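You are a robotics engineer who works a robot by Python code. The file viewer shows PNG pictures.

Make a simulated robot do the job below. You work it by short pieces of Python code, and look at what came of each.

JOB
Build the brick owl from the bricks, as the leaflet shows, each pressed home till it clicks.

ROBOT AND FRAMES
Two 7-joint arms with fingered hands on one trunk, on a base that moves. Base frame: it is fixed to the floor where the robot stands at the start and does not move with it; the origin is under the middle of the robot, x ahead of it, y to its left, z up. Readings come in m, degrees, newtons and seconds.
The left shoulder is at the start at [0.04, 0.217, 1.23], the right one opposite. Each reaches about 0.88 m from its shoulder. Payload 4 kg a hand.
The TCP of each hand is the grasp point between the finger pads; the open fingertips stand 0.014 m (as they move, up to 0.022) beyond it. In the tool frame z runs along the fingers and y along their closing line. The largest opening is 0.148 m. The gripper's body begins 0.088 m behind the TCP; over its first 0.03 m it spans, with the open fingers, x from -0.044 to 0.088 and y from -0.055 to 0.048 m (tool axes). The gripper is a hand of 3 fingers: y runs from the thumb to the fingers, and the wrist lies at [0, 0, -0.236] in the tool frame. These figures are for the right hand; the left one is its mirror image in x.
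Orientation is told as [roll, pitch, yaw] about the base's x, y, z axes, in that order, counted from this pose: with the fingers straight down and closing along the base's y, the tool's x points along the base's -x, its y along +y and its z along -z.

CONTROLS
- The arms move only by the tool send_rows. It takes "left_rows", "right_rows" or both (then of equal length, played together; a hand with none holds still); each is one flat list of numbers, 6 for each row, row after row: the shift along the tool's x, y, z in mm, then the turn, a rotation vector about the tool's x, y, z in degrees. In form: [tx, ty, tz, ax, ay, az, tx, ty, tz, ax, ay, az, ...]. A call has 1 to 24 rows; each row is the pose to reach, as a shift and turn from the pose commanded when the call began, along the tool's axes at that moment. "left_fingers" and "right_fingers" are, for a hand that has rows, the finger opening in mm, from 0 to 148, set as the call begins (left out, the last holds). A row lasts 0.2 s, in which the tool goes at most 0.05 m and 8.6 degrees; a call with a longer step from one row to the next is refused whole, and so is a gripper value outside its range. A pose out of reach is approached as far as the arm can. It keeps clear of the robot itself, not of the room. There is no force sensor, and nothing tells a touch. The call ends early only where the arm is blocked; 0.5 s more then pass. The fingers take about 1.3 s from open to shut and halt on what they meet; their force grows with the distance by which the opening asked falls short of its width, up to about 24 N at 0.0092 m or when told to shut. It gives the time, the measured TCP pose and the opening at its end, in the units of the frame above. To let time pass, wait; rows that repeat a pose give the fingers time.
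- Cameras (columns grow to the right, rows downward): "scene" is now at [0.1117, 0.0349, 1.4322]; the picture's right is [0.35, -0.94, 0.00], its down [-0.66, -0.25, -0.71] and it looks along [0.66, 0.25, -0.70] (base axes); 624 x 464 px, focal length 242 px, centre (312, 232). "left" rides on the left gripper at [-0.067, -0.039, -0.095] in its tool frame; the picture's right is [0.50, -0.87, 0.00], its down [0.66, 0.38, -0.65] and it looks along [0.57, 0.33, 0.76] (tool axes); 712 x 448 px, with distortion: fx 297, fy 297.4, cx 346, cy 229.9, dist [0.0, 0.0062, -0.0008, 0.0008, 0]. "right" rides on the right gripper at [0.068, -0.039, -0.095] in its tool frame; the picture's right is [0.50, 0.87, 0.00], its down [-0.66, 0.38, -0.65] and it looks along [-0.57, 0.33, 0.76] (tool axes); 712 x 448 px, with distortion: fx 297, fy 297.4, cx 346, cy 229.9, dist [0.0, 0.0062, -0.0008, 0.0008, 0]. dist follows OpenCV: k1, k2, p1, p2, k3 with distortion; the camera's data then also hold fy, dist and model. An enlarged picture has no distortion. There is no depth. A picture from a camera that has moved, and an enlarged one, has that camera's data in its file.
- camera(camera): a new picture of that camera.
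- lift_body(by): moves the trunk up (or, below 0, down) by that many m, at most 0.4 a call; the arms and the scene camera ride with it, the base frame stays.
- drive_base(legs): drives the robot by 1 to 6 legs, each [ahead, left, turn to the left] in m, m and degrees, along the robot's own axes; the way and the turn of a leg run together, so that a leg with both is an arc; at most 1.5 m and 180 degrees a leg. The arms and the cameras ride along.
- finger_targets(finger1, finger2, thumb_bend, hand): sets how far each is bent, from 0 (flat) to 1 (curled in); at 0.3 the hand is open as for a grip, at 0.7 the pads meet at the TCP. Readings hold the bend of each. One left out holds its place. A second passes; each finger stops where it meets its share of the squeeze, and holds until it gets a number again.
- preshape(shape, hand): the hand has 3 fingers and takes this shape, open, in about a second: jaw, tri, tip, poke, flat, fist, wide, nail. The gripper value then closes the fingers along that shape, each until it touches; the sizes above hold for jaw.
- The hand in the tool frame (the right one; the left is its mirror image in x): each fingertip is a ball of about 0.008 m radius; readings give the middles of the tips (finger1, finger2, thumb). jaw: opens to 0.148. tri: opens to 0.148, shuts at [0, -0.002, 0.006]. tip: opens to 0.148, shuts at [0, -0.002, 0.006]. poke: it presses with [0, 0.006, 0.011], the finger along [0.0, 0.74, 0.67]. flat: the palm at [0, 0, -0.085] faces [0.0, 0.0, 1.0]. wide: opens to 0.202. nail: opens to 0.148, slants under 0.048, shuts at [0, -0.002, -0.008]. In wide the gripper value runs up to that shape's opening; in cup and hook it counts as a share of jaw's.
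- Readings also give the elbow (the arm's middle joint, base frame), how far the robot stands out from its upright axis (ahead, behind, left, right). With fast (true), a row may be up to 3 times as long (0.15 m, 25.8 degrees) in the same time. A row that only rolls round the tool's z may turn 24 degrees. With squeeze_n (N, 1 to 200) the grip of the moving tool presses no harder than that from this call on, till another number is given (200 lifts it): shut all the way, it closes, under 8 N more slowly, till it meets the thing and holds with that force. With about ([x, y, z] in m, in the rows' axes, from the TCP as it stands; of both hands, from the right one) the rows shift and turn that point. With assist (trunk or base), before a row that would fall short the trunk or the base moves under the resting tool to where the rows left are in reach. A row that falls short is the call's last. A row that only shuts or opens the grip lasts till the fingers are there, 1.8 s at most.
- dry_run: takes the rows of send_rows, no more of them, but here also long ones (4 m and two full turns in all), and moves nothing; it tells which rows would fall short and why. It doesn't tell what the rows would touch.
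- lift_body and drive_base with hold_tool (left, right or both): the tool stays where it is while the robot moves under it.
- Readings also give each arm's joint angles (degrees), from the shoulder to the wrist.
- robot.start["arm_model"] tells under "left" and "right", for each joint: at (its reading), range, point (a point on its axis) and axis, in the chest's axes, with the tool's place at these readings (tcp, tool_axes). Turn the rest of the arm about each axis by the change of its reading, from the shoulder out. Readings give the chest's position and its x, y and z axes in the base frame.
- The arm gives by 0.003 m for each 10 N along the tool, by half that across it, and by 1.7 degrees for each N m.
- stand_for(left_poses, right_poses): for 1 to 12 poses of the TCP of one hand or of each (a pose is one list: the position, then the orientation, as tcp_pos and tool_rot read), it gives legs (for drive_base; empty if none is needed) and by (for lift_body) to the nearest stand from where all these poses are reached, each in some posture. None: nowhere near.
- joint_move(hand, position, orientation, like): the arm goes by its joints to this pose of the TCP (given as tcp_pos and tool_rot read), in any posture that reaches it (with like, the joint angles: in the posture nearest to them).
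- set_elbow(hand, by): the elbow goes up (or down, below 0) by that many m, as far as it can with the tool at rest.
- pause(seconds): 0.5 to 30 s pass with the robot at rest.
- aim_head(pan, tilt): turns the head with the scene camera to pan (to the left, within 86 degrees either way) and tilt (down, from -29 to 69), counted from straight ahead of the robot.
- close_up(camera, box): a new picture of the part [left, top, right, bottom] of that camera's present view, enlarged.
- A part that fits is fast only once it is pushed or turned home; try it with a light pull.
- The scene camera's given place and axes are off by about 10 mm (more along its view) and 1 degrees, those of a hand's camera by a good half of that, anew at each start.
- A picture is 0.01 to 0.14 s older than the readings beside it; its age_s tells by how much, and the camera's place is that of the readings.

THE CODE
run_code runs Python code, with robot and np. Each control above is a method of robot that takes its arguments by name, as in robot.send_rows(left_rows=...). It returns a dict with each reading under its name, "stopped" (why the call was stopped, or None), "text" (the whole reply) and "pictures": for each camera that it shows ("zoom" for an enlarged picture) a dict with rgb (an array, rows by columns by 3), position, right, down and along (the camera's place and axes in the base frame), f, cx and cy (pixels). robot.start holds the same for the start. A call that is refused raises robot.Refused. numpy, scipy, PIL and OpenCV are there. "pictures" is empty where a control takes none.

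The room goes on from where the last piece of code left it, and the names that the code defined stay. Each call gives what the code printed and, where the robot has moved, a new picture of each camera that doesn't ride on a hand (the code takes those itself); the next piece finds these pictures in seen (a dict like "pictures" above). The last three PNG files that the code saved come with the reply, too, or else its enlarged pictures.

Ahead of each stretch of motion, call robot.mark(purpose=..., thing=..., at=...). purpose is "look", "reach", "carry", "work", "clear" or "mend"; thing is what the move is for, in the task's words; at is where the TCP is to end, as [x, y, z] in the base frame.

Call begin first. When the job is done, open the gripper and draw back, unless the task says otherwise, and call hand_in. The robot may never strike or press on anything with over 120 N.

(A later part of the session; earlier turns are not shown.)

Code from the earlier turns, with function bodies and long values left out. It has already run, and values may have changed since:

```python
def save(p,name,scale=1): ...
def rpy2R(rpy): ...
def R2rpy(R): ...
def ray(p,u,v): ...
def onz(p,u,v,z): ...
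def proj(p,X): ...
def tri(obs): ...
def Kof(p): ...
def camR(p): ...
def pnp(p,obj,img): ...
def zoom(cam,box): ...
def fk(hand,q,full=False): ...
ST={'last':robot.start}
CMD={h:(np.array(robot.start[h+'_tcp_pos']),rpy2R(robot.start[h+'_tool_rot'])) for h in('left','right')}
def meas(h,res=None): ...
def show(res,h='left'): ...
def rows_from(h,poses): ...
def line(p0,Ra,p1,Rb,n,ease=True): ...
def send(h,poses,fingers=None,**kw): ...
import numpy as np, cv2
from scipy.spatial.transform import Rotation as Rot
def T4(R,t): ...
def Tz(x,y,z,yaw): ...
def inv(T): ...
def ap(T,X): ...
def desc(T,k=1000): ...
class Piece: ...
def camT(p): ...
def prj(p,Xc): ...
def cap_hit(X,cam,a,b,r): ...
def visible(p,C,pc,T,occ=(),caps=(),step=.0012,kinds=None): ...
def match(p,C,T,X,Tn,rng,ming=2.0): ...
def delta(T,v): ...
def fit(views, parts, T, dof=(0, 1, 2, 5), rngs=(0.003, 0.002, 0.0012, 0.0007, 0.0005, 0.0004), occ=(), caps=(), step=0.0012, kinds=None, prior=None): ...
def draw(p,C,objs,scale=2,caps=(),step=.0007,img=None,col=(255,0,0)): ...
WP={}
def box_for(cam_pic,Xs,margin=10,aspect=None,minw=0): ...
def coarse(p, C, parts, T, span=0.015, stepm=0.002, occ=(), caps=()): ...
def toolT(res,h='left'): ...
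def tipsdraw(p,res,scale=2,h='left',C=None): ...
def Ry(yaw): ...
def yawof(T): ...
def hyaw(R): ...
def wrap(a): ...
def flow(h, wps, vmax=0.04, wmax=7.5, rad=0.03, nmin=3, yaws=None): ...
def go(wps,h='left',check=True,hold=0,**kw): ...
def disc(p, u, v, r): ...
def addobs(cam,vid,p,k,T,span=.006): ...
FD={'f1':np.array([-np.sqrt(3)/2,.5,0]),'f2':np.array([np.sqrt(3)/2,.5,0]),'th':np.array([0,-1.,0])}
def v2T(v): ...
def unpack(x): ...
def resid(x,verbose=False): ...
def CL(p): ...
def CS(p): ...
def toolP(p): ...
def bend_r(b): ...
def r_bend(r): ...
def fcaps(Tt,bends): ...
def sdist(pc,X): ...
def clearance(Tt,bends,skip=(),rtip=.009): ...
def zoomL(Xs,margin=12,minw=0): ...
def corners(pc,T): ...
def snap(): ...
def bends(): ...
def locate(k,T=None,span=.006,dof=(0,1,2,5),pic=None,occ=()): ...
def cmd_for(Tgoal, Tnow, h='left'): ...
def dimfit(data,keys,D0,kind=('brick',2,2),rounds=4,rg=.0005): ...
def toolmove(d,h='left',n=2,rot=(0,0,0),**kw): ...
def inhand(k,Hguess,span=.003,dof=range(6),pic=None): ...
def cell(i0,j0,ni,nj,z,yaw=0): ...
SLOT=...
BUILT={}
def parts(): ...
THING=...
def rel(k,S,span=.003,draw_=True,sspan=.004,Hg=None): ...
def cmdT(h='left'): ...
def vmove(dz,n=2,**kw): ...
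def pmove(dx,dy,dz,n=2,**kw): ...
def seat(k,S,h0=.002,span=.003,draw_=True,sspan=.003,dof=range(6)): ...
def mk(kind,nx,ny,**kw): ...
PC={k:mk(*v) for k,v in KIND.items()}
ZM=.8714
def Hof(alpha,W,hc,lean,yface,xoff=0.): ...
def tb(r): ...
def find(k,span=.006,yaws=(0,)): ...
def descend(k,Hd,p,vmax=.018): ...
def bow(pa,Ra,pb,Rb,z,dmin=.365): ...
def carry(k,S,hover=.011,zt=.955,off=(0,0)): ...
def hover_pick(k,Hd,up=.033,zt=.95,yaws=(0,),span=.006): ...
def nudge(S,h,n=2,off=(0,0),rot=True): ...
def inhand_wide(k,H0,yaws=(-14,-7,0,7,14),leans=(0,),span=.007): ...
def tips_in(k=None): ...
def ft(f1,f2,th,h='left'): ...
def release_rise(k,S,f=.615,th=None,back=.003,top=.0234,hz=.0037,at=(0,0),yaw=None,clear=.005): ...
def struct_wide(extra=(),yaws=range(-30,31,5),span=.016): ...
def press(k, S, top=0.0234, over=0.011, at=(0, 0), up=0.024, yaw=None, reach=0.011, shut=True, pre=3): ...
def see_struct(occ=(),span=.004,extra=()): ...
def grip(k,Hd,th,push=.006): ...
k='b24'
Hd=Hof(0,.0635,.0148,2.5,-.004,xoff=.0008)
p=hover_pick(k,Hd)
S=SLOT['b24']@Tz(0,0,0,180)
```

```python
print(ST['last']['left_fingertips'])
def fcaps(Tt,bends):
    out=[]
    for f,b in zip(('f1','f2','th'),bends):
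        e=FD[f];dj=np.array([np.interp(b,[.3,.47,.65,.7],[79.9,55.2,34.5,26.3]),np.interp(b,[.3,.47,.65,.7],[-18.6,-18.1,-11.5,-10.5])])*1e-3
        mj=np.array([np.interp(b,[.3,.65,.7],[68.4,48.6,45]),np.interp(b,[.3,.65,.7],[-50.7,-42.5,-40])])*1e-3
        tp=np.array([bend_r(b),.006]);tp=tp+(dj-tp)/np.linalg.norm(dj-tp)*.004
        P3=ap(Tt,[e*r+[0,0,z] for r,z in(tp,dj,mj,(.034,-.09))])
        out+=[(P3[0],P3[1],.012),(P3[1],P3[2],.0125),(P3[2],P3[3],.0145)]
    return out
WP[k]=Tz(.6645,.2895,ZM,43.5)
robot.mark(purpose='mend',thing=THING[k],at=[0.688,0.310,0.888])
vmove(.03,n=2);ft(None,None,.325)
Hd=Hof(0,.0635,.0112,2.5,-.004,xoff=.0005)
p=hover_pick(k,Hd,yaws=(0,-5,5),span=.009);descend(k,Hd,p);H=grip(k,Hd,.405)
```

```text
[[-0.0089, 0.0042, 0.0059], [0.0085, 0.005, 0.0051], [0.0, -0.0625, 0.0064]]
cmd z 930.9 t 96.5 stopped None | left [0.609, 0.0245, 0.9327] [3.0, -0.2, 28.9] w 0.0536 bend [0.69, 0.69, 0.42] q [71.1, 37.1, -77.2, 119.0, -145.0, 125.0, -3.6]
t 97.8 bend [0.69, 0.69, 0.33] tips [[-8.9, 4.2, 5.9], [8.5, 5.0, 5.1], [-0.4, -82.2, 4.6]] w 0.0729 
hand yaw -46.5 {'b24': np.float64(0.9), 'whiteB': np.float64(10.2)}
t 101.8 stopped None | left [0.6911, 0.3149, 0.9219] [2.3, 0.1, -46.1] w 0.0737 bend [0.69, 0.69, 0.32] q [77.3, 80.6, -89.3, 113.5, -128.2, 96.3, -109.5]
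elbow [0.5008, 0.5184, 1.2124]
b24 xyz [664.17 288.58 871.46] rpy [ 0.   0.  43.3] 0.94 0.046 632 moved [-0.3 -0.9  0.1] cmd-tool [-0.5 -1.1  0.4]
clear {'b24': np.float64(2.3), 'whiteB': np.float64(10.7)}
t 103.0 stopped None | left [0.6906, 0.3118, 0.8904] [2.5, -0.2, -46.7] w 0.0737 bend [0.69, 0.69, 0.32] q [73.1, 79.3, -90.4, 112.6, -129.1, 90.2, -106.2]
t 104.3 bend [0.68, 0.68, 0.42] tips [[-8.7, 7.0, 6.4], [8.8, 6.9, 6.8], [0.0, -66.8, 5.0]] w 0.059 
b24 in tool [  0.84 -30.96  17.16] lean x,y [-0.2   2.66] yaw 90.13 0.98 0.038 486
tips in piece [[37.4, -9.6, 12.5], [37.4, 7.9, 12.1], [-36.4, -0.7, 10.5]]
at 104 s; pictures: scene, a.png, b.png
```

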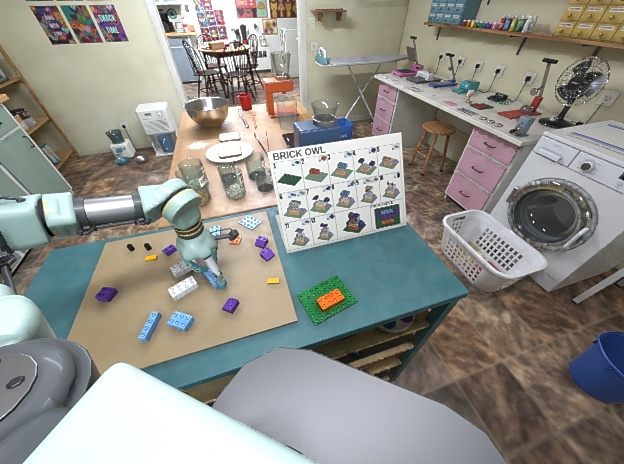

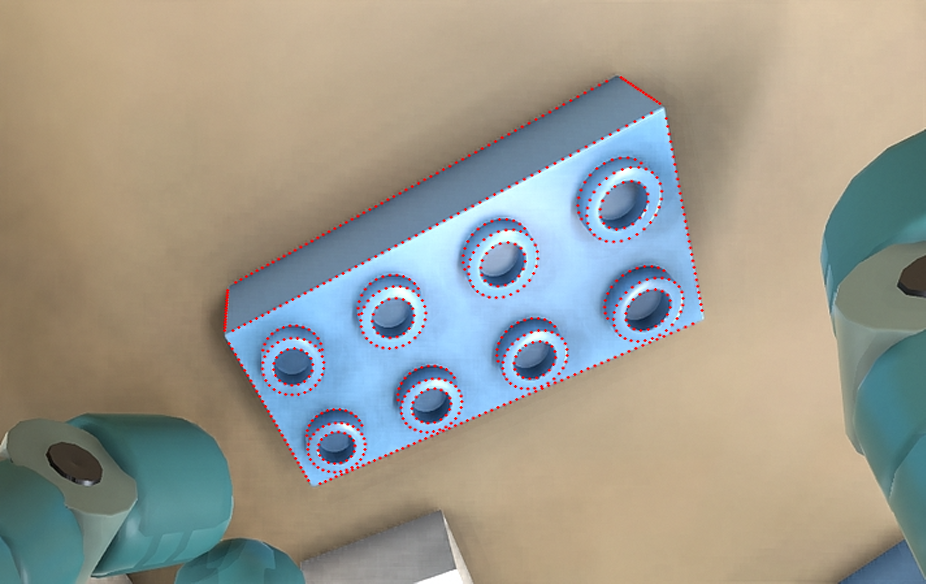

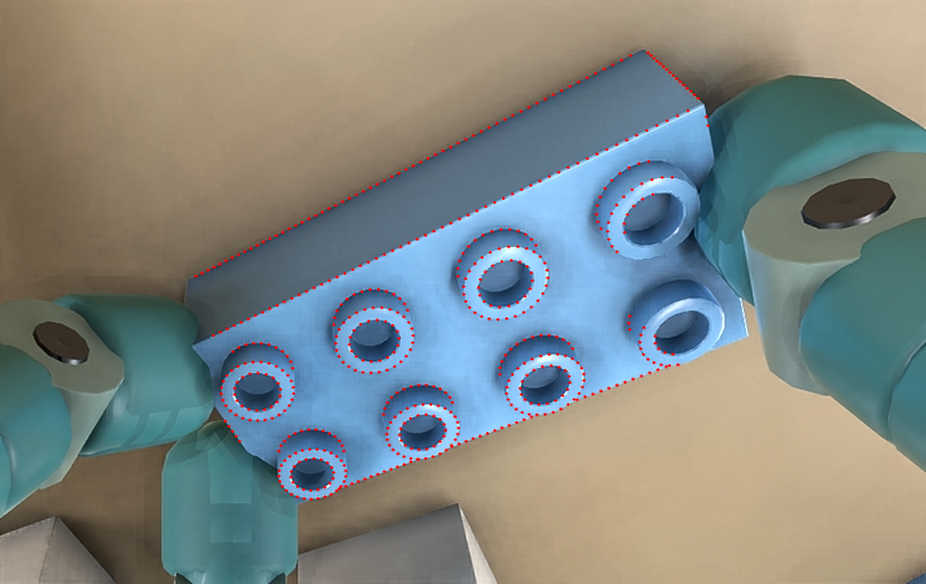

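```python
robot.mark(purpose='carry',thing=THING[k],at=[0.609,0.025,0.892])
res=vmove(.012,n=3);print(res['left_fingertips']);snap();H,inf,p=inhand(k,ST['H'],span=.008);ST['H']=H;tips_in()
save(draw(p,CL(p),[(PC[k],toolP(p)@H)],step=.001,scale=1.3,caps=fcaps(toolP(p),bends())),'b.png')
```

```text
cmd z 901.3 t 105.3 stopped None | left [0.6887, 0.3117, 0.902] [2.2, -0.1, -46.8] w 0.0544 bend [0.69, 0.69, 0.42] q [74.4, 79.8, -89.7, 113.2, -128.6, 92.6, -107.5]
[[-0.0091, 0.0054, 0.006], [0.0087, 0.0054, 0.0063], [0.0005, -0.0635, 0.0057]]
b24 in tool [ -5.65 -33.36  21.18] lean x,y [1.97 2.63] yaw 90.42 0.39 0.142 490
tips in piece [[38.0, -4.3, 16.8], [38.1, 13.5, 17.1], [-30.8, 5.9, 14.3]]
at 105 s; pictures: scene, b.png
```

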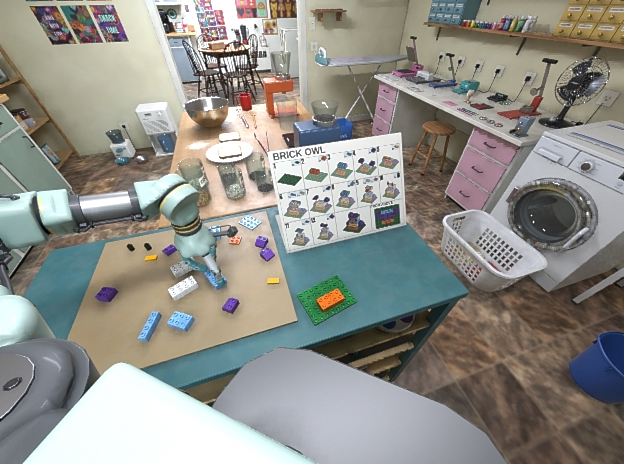

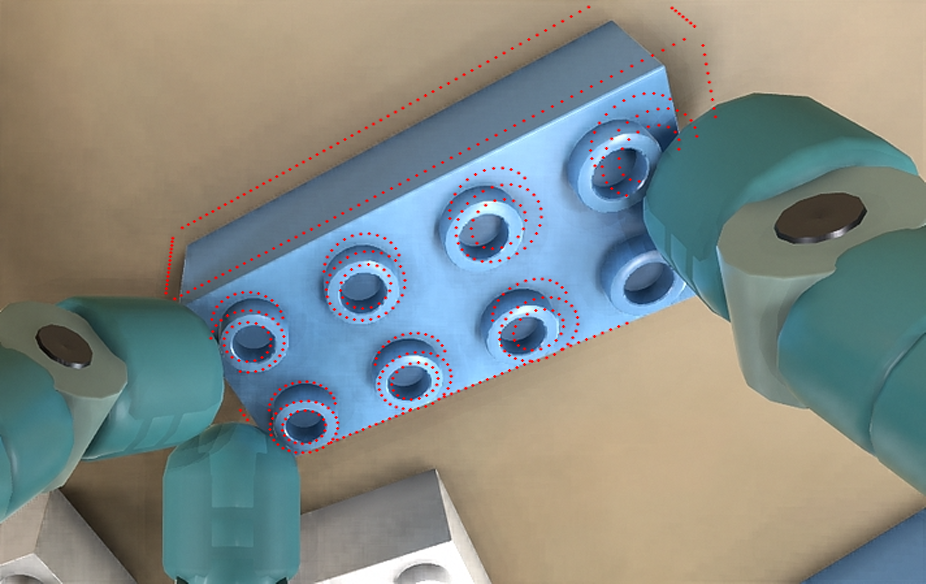

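```python
robot.mark(purpose='mend',thing=THING[k],at=[0.690,0.312,0.890])
ft(None,None,.34);WP[k]=Tz(.6665,.291,ZM,43.3);snap();p=find(k,span=.006,yaws=(0,3,-3))
Hd=Hof(0,.0635,.0122,2.5,-.003,xoff=.0003)
G=WP[k]@inv(Hd);pc_=CMD['left'][0]+G[:3,3]-toolP(p)[:3,3]
res=go([(pc_,G[:3,:3])],vmax=.012);show(res);print(res['left_fingertips'])
ft(.688,.688,.43);snap();H,inf,p=inhand(k,T4(np.eye(3),[0,.007,0])@Hd,span=.005);ST['H']=H;tips_in()
res=robot.pause(seconds=.5);ST['last']=res;print(res['left_fingertips'],res['left_bend'],res['left_gripper_width'])
snap();H,inf,p=inhand(k,H,span=.004);ST['H']=H;tips_in()
save(draw(p,CL(p),[(PC[k],toolP(p)@H)],step=.001,scale=1.3,caps=fcaps(toolP(p),bends())),'b.png')
```

```text
t 106.2 bend [0.69, 0.69, 0.35] tips [[-9.1, 5.4, 6.0], [8.7, 5.4, 6.3], [-0.1, -77.9, 5.8]] w 0.0671 
b24 xyz [665.37 288.79 871.85] rpy [ 0.    0.   43.45] 0.96 0.04 567 moved [-1.1 -2.2  0.4] cmd-tool [1.  1.1 0.1]
t 107.2 stopped None | left [0.6915, 0.3157, 0.8911] [2.5, 0.0, -46.7] w 0.0691 bend [0.69, 0.69, 0.35] q [73.0, 79.5, -90.1, 112.1, -128.8, 90.5, -107.0]
[[-0.0091, 0.0054, 0.006], [0.0087, 0.0054, 0.0063], [-0.0001, -0.0774, 0.006]]
t 108.6 bend [0.67, 0.67, 0.43] tips [[-11.6, 8.2, 7.5], [11.6, 7.7, 6.4], [-0.1, -62.3, 6.0]] w 0.0566 
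b24 in tool [ -0.06 -27.99  18.07] lean x,y [-0.18  3.49] yaw 89.97 0.96 0.035 483
tips in piece [[35.5, -11.5, 12.8], [34.9, 11.7, 13.8], [-35.0, -0.0, 10.0]]
[[-0.01, 0.0082, 0.0062], [0.0111, 0.0088, 0.006], [-0.0005, -0.0616, 0.0061]] [0.67, 0.67, 0.43] 0.0566
b24 in tool [  0.03 -28.22  17.97] lean x,y [-0.17  4.15] yaw 90.17 0.96 0.035 479
tips in piece [[35.4, -10.1, 14.4], [36.1, 11.0, 14.6], [-34.2, -0.4, 9.4]]
at 109 s; pictures: scene, a.png, b.png
```

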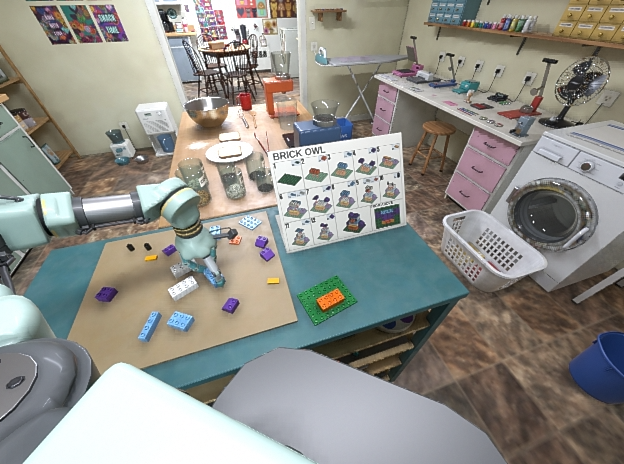

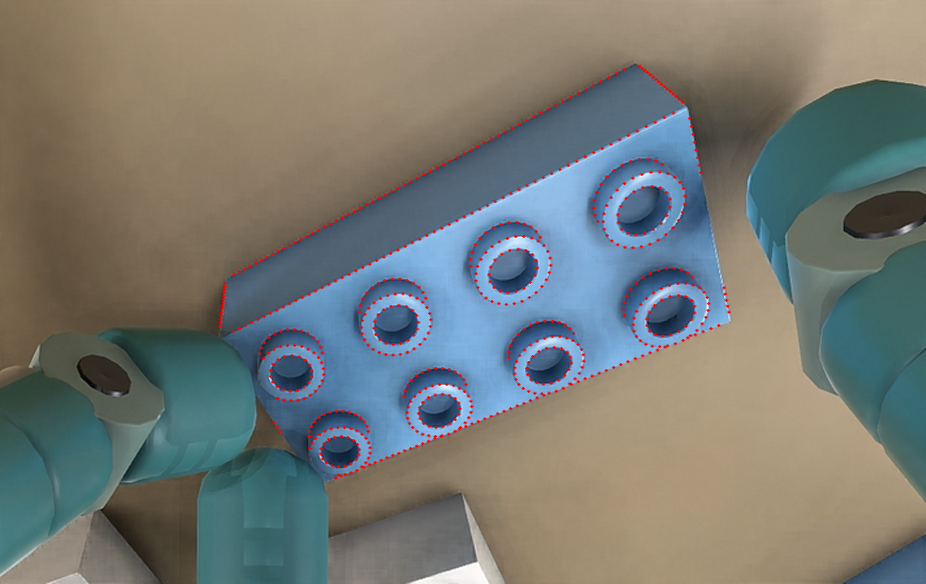

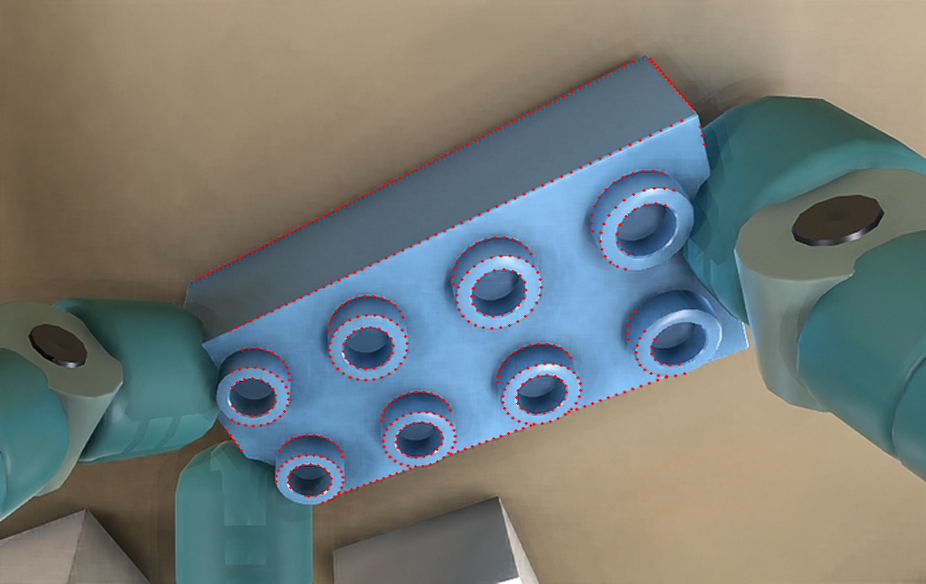

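```python
robot.mark(purpose='carry',thing=THING[k],at=[0.609,0.025,0.892])
def liftcheck(k,dz=.012):
    res=vmove(dz,n=2);print(res['left_fingertips']);snap();H,inf,p=inhand(k,ST['H'],span=.004)
    save(draw(p,CL(p),[(PC[k],toolP(p)@H)],step=.001,scale=1.3,caps=fcaps(toolP(p),bends())),'b.png')
    if inf['inl']<.7: raise RuntimeError('not held?')
    ST['H']=H;tips_in()
liftcheck(k)
```

```text
cmd z 902.2 t 110.2 stopped None | left [0.6912, 0.3134, 0.9016] [2.5, -0.1, -46.7] w 0.055 bend [0.67, 0.67, 0.43] q [74.3, 79.7, -89.4, 112.7, -128.8, 92.7, -107.9]
[[-0.0101, 0.0077, 0.0071], [0.0111, 0.0075, 0.0068], [-0.0005, -0.0616, 0.0061]]
b24 in tool [ -0.27 -29.36  18.41] lean x,y [0.98 3.83] yaw 90.24 0.97 0.034 479
tips in piece [[36.2, -10.2, 13.6], [36.0, 11.0, 14.2], [-33.0, -0.3, 10.1]]
at 110 s; pictures: scene, b.png
```

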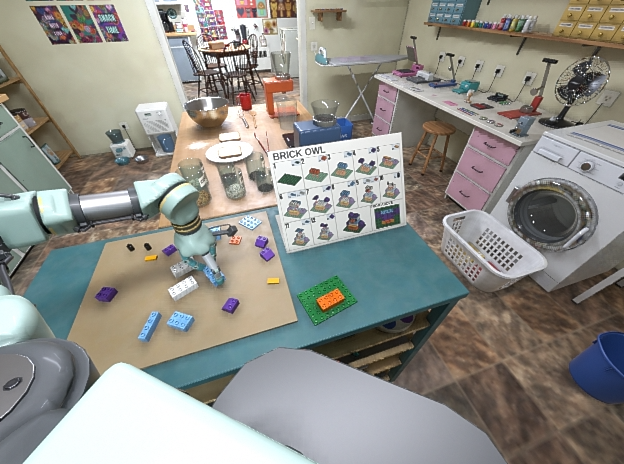

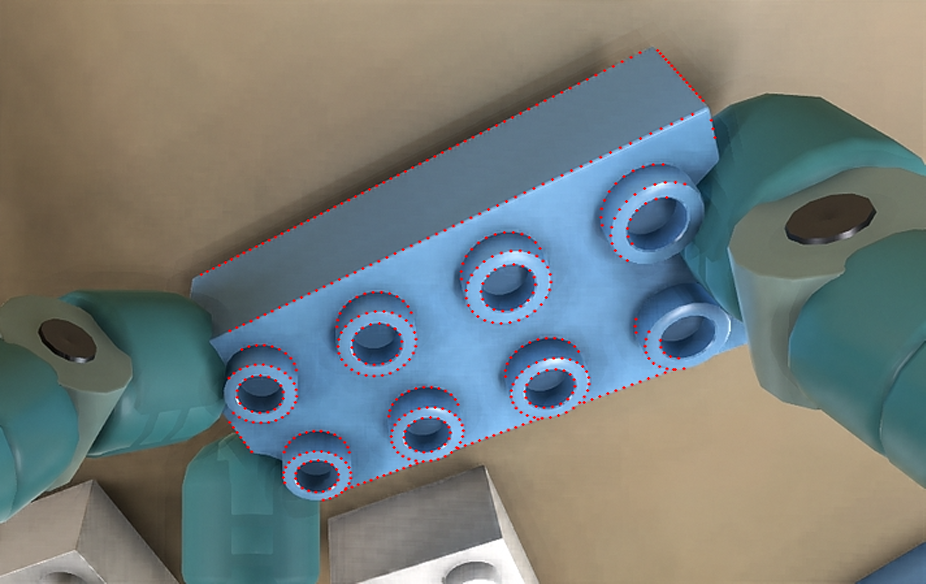

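```python
S=SLOT['b24']@Tz(0,0,0,180);carry(k,S,off=(0,.0035),hover=.009);E=rel(k,S);tips_in()
```

```text
t 114.2 stopped None | left [0.6076, 0.0226, 0.8977] [3.6, 0.8, 28.8] w 0.0551 bend [0.68, 0.67, 0.42] q [67.2, 36.6, -78.3, 116.2, -146.4, 121.5, -3.9]
elbow [0.6265, 0.2921, 1.1149]
b24 in tool [ -0.09 -29.8   17.89] lean x,y [1.6  3.42] yaw 90.92 0.88 0.05 484
  plate xyz [607.83 -10.75 868.64] rpy [ -0.07  -0.19 -61.03] 0.85 0.083 | piece vs slot xyz [-0.49 -0.38  8.5 ] rpy [-0.9  -0.32  0.77] | cmd-tool [0.7 0.3 1.5]
tips in piece [[36.6, -11.0, 12.7], [36.0, 11.1, 14.6], [-33.5, -0.4, 9.9]]
at 114 s; pictures: scene, a.png, b.png
```

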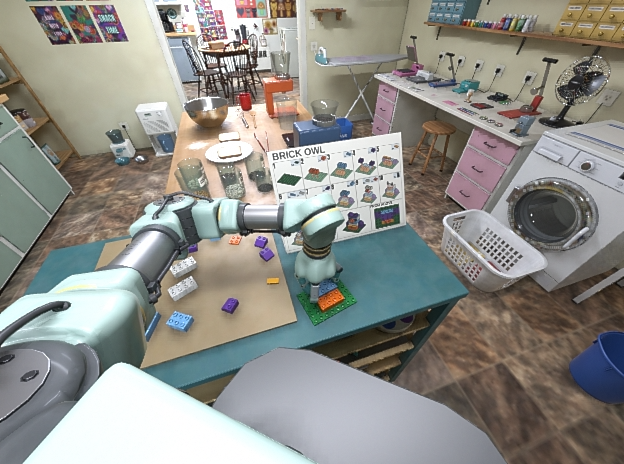

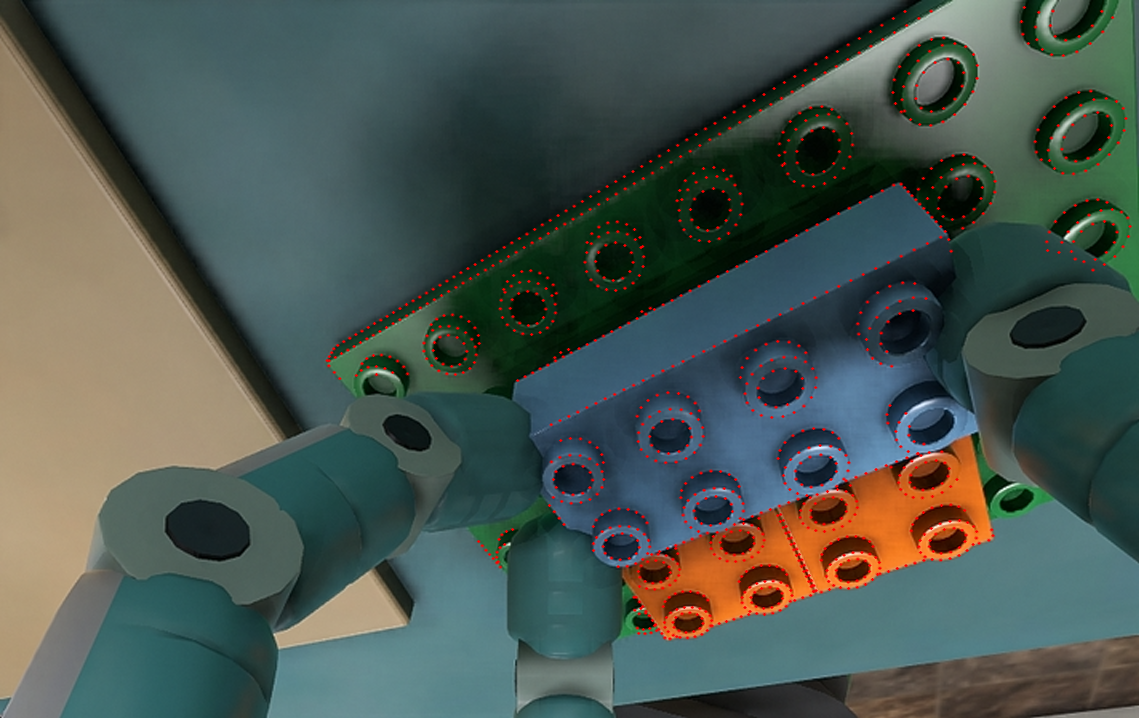

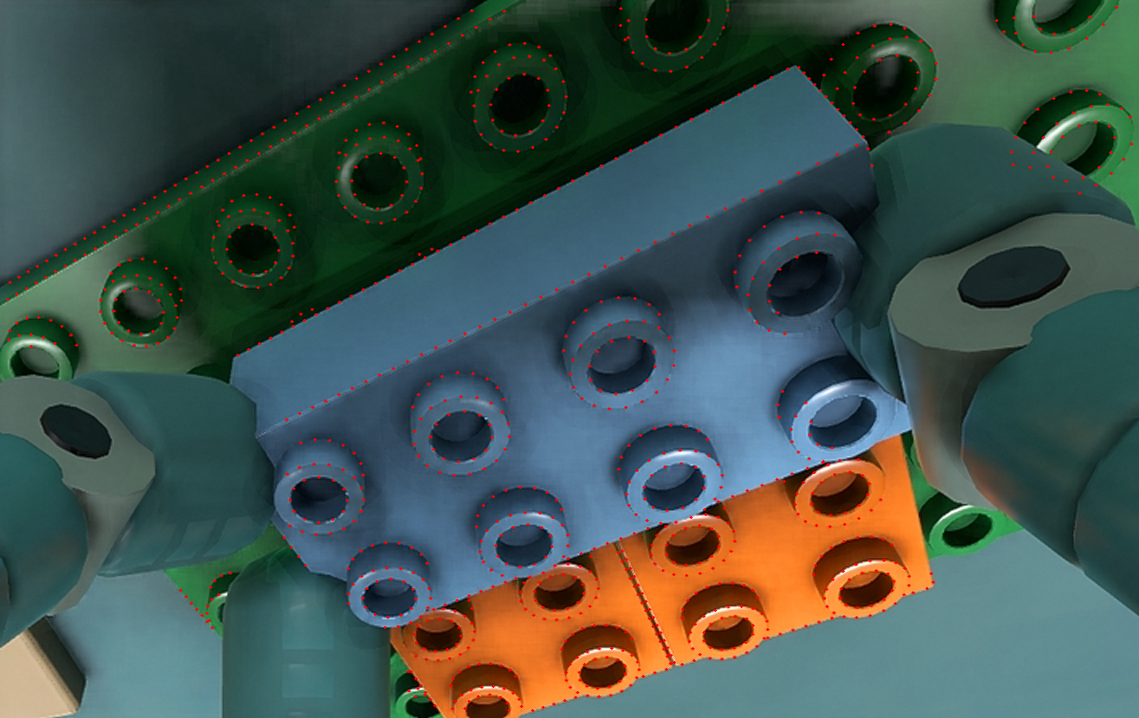

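```python
def settle(k,S,off=(0,0),h1=.0053,h2=.0018,tol=.0012):
    nudge(S,h1,off=off);E=rel(k,S,span=.001,sspan=.002,draw_=False)
    if np.abs(E[:2,3]).max()<tol and abs(yawof(E))<1.2:
        robot.mark(purpose='work',thing=THING[k],at=[float(x) for x in CMD['left'][0]-[0,0,.004]])
        nudge(S,h2,rot=False);E=rel(k,S,span=.002,sspan=.002)
    else: E=rel(k,S,span=0,sspan=0)
    tips_in();return E
E=settle(k,S,off=(0,.0001))
```

```text
t 115.1 stopped None | left [0.6109, 0.0236, 0.896] [3.6, 2.0, 28.0] w 0.0551 bend [0.68, 0.67, 0.42] q [66.8, 37.1, -77.9, 115.5, -145.3, 120.5, -5.4]
b24 in tool [ -0.09 -29.83  17.86] lean x,y [1.51 3.46] yaw 90.94 0.87 0.055 484
  plate xyz [608.19 -10.6  869.37] rpy [ -0.3   -0.12 -61.15] 0.87 0.078 | piece vs slot xyz [ 0.48 -1.63  6.32] rpy [ 0.05 -0.31  0.11] | cmd-tool [-1.  -0.9 -0.4]
b24 in tool [ -0.1  -29.8   17.85] lean x,y [1.54 3.39] yaw 90.89 0.88 0.051 484
  plate xyz [608.2  -10.6  869.38] rpy [ -0.29  -0.13 -61.15] 0.87 0.078 | piece vs slot xyz [ 0.52 -1.65  6.33] rpy [ 0.02 -0.39  0.06] | cmd-tool [-1.  -0.9 -0.4]
tips in piece [[36.6, -10.9, 12.7], [36.0, 11.2, 14.5], [-33.5, -0.4, 9.9]]
at 115 s; pictures: scene, a.png, b.png
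```

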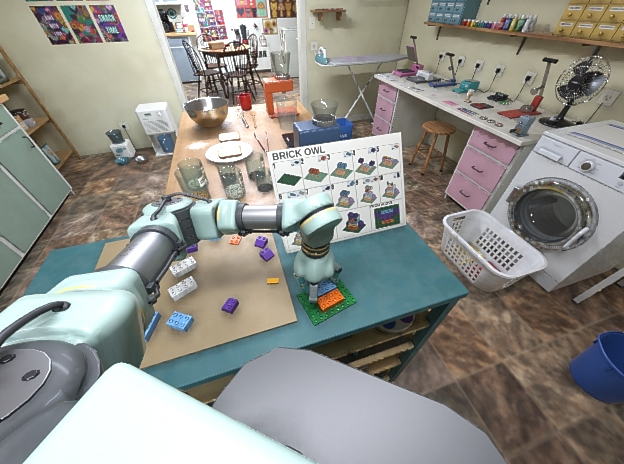

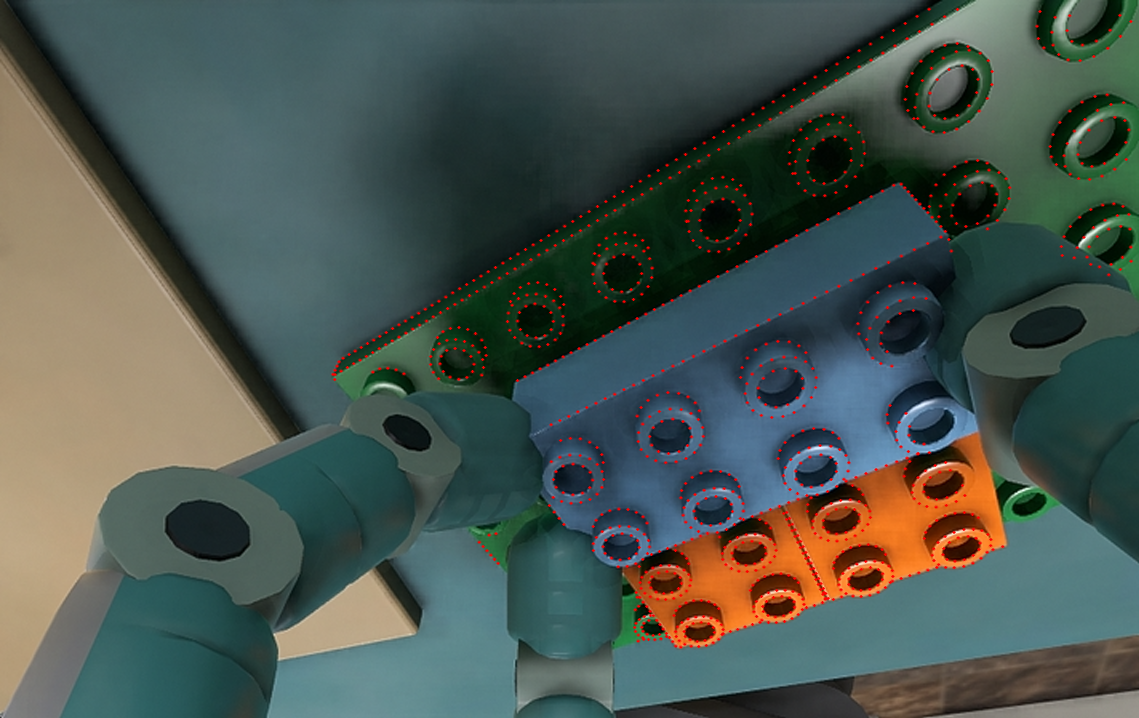

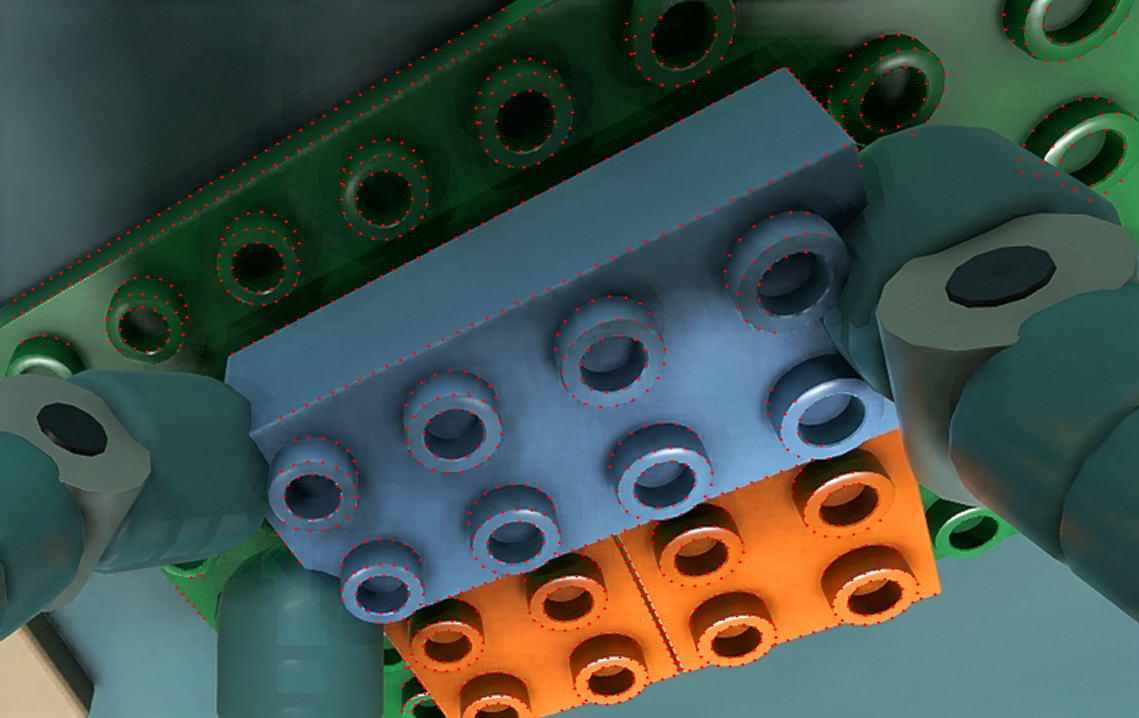

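```python
def settle(k,S,off=(0,0),h1=.0053,h2=.0018,tol=.0008,rot=True):
    for it in range(2):
        nudge(S,h1-it*.0003,off=off,rot=rot and(it==0 or np.abs(Rot.from_matrix(ST['E'][:3,:3]).as_rotvec(degrees=True)).max()>1));E=rel(k,S,span=.001,sspan=.002,draw_=False)
        if np.abs(E[:2,3]).max()<tol and abs(yawof(E))<1.0:
            robot.mark(purpose='work',thing=THING[k],at=[float(x) for x in CMD['left'][0]-[0,0,.004]])
            nudge(S,h2,rot=False);break
    E=rel(k,S,span=.002,sspan=.002);tips_in();return E
E=settle(k,S,rot=False)
```

```text
t 115.8 stopped None | left [0.6091, 0.0218, 0.8962] [3.7, 1.8, 28.0] w 0.0551 bend [0.68, 0.67, 0.42] q [66.7, 36.9, -77.9, 115.3, -145.4, 120.5, -5.3]
b24 in tool [ -0.08 -29.83  17.85] lean x,y [1.46 3.46] yaw 90.92 0.89 0.054 484
  plate xyz [607.2  -11.34 869.86] rpy [ -0.15  -0.17 -61.08] 0.87 0.077 | piece vs slot xyz [-0.03 -0.41  5.12] rpy [ 0.33 -0.43 -0.07] | cmd-tool [-0.4 -0.4 -0.7]
t 116.4 stopped None | left [0.6081, 0.0217, 0.8922] [3.7, 1.9, 28.0] w 0.0551 bend [0.68, 0.67, 0.42] q [66.5, 36.7, -78.0, 115.2, -145.6, 120.3, -5.2]
b24 in tool [ -0.11 -29.8   17.76] lean x,y [1.47 3.55] yaw 90.87 0.89 0.054 484
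  plate xyz [607.54 -12.65 869.73] rpy [ -0.07  -0.22 -61.11] 0.88 0.078 | piece vs slot xyz [0.01 0.   3.69] rpy [ 0.31 -0.31 -0.01] | cmd-tool [-0.7  0.9 -2.4]
tips in piece [[36.6, -10.9, 12.7], [36.0, 10.2, 14.4], [-33.5, -0.4, 9.7]]
at 116 s; pictures: scene, a.png, b.png
```

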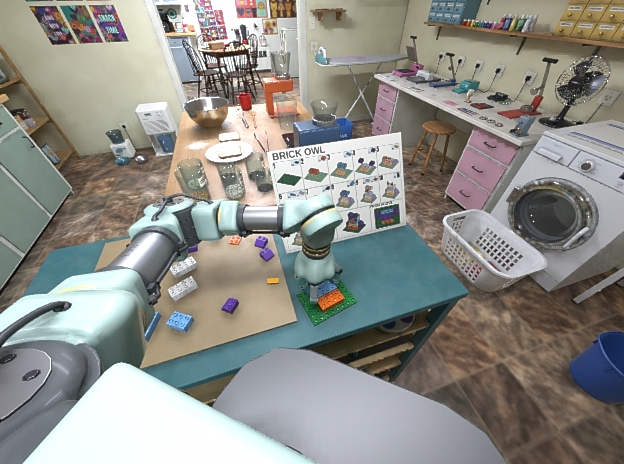

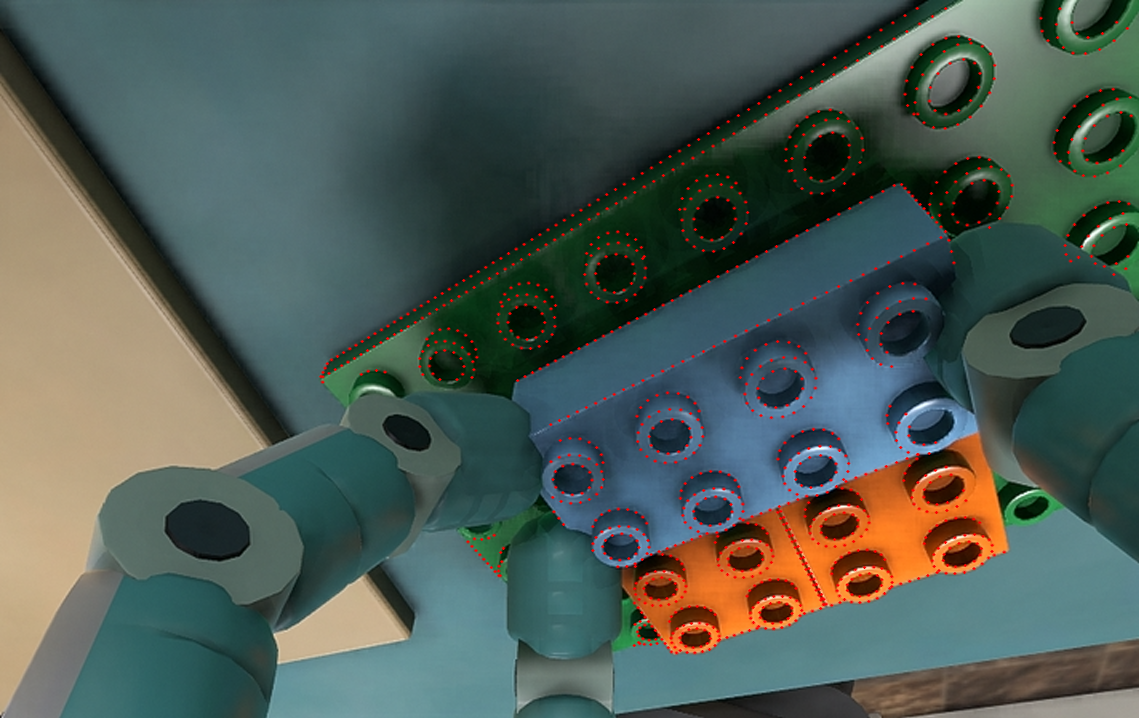

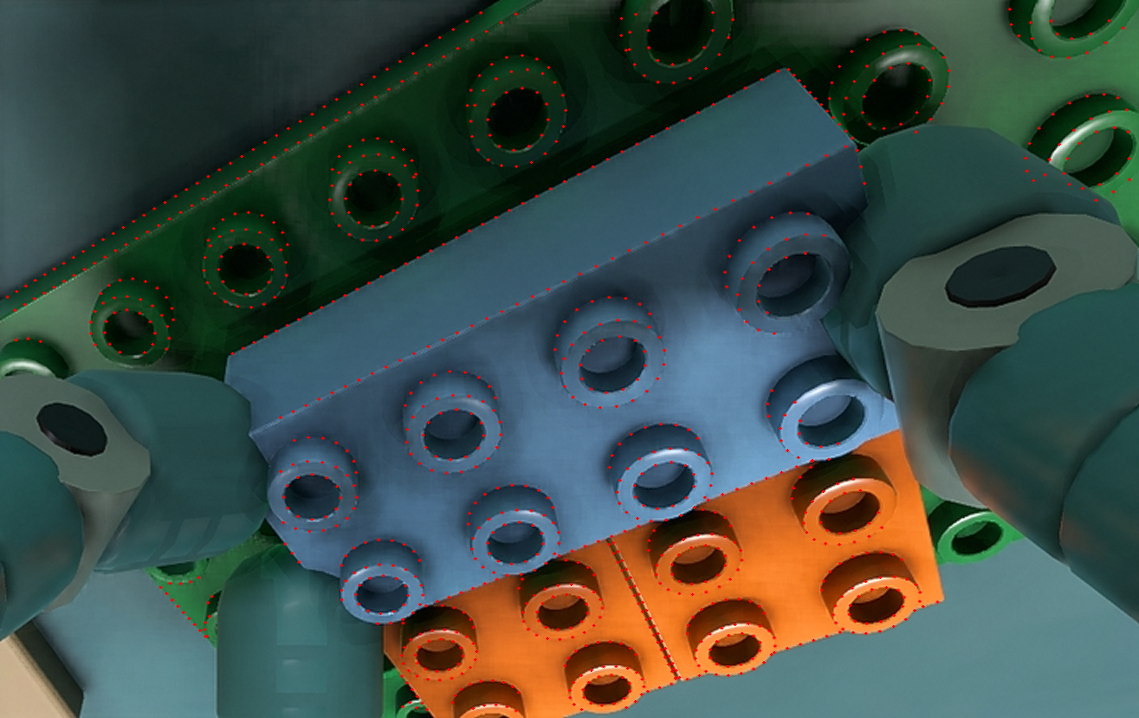

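```python
def release_rise(k,S,th,top=.0234,hz=.0037,clear=.010,side=.003,f=None):
    ft(f,f,th)
    p0,Rc=CMD['left'];zt=(ST['TP']@S)[2,3]+hz+top+.011+clear;b=Rc[:,1]*side;b[2]=0
    ps=[(p0+b*.8+[0,0,.002],Rc)]+line(p0+b+[0,0,.002],Rc,np.r_[(p0+b)[:2],zt],Rc,3)
    res=send('left',ps);show(res)
release_rise(k,S,.345);E=seat(k,S,.0036)
```

```text
t 117.8 bend [0.68, 0.68, 0.35] tips [[-10.3, 4.3, 6.6], [9.6, 6.2, 5.4], [-0.4, -79.3, 5.8]] w 0.0692 
t 119.1 stopped None | left [0.6065, 0.025, 0.9189] [3.6, 1.8, 27.9] w 0.0691 bend [0.68, 0.68, 0.35] q [69.4, 37.5, -77.3, 117.2, -143.4, 122.6, -5.1]
  plate xyz [609.26 -16.48 869.46] rpy [  0.    -0.22 -62.23] 0.85 | b24 vs slot xyz [0.03 0.01 3.5 ] rpy [ 0.32 -0.38 -0.08] 0.9 605 | tcp vs slot [37.2 -0.3 48.5] | cmd-tool [ 0.2 -0.  -0.4]
at 119 s; pictures: scene, a.png, b.png
```

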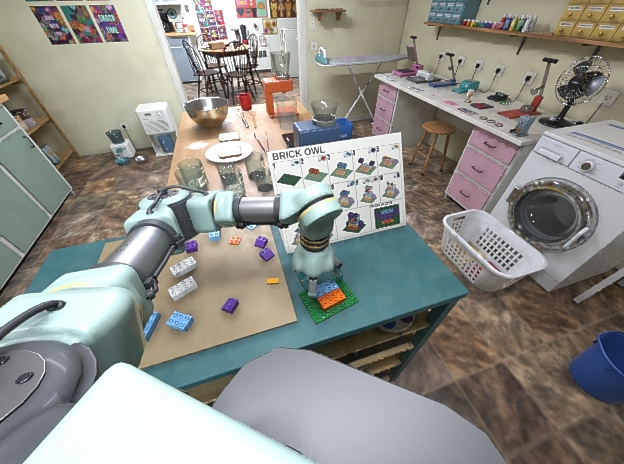

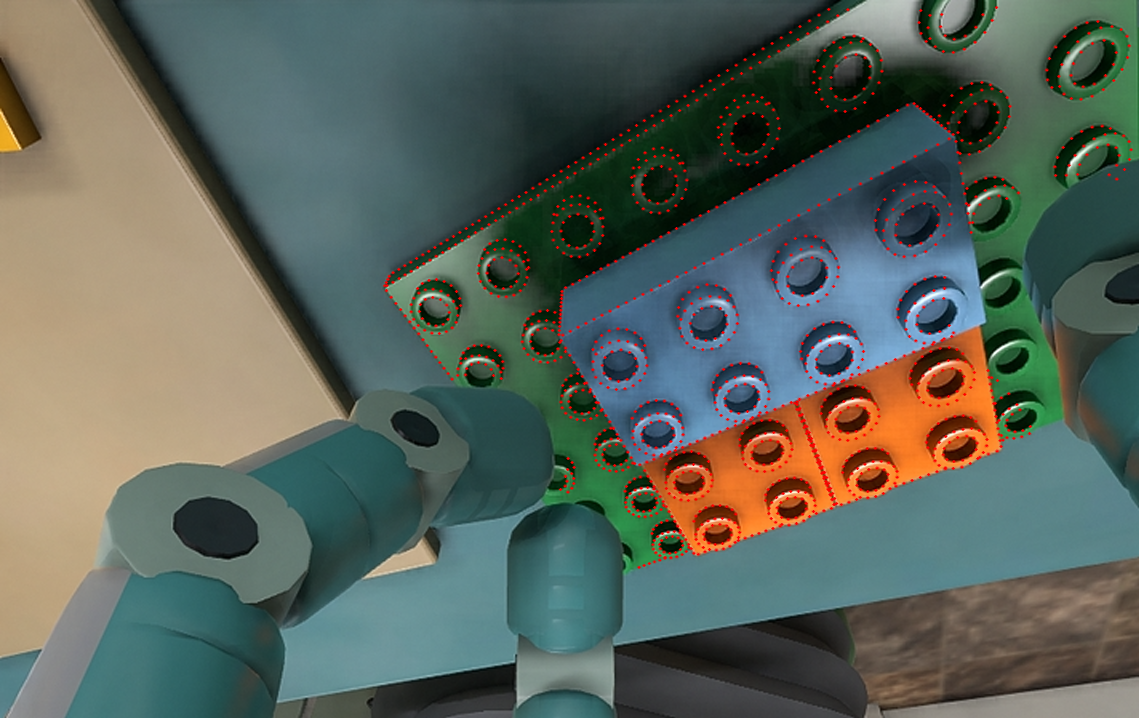

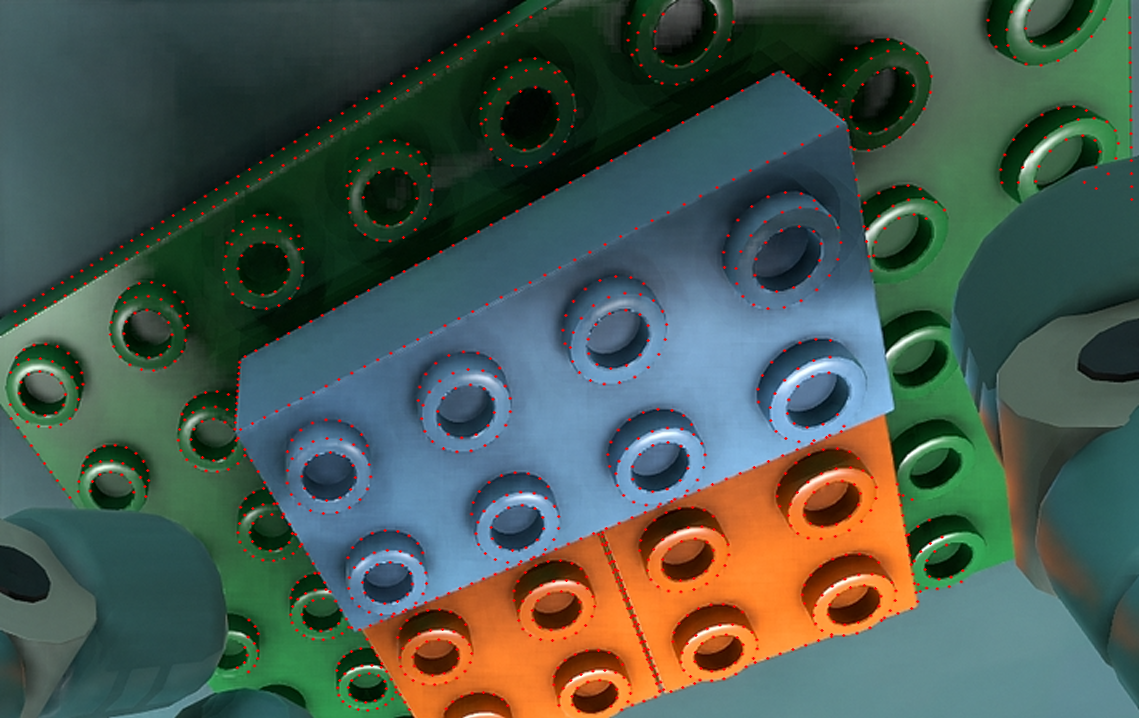

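```python
def press(k,S,top=.0234,over=.011,at=(0,0),up=.024,yaw=None,reach=.011,shut=True,pre=4,pts=None):
    Tt=ST['Tt_in_P'];p0,Rc=CMD['left'];Rg=Ry(hyaw(Rc) if yaw is None else yaw);ps=[];pa,Ra=p0,Rc;pts=pts or [at]
    for i,a in enumerate(pts):
        tgt=S[:3,3]+[a[0],a[1],top+reach];d=ST['TP'][:3,:3]@(tgt-Tt[:3,3]);c=p0+d;h0=-d[2]
        if i==0: robot.mark(purpose='work',thing=THING[k],at=[float(x) for x in c]);ps+=line(pa,Ra,c+[0,0,min(h0-.0015,.012)],Rg,pre)
        else: ps+=[(pa*.4+c*.6+[0,0,.005],Rg),(c+[0,0,.008],Rg)]
        zs=list(np.linspace(.005,-over,int(round((over+.005)/.0045))+1))+[-over-.0006,-over*.45,.005]
        if i==len(pts)-1: zs+=[.005+(up-.005)*.7,up]
        ps+=[(c+[0,0,z],Rg) for z in zs];pa=ps[-1][0]
    for i in range(0,len(ps),24): res=send('left',ps[i:i+24],**({'fingers':0} if shut and i==0 else {}))
    show(res);return res
press(k,S,over=.0125,pre=7)
robot.mark(purpose='reach',thing=THING['purpA'],at=[0.625,0.58,0.889])
ft(.69,.69,.495)
E=seat(k,S,0.)
```

```text
t 123.1 stopped None | left [0.6241, -0.0084, 0.9282] [0.0, -0.1, 27.9] w 0.0161 bend [0.72, 0.71, 0.61] q [71.9, 33.8, -78.2, 114.2, -144.6, 120.3, -3.4]
t 124.0 bend [0.69, 0.69, 0.48] tips [[-9.7, 5.4, 6.6], [8.6, 5.9, 5.9], [-0.4, -47.5, 5.7]] w 0.0385 
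  plate xyz [615.1  -18.76 869.28] rpy [ -0.12  -0.22 -63.2 ] 0.83 | b24 vs slot xyz [-0.12 -0.03  0.02] rpy [-0.05  0.3   0.14] 0.88 478 | tcp vs slot [ 4.4  2.9 58.2] | cmd-tool [-1.3 -0.3 -0.1]
at 124 s; pictures: scene, a.png, b.png
```

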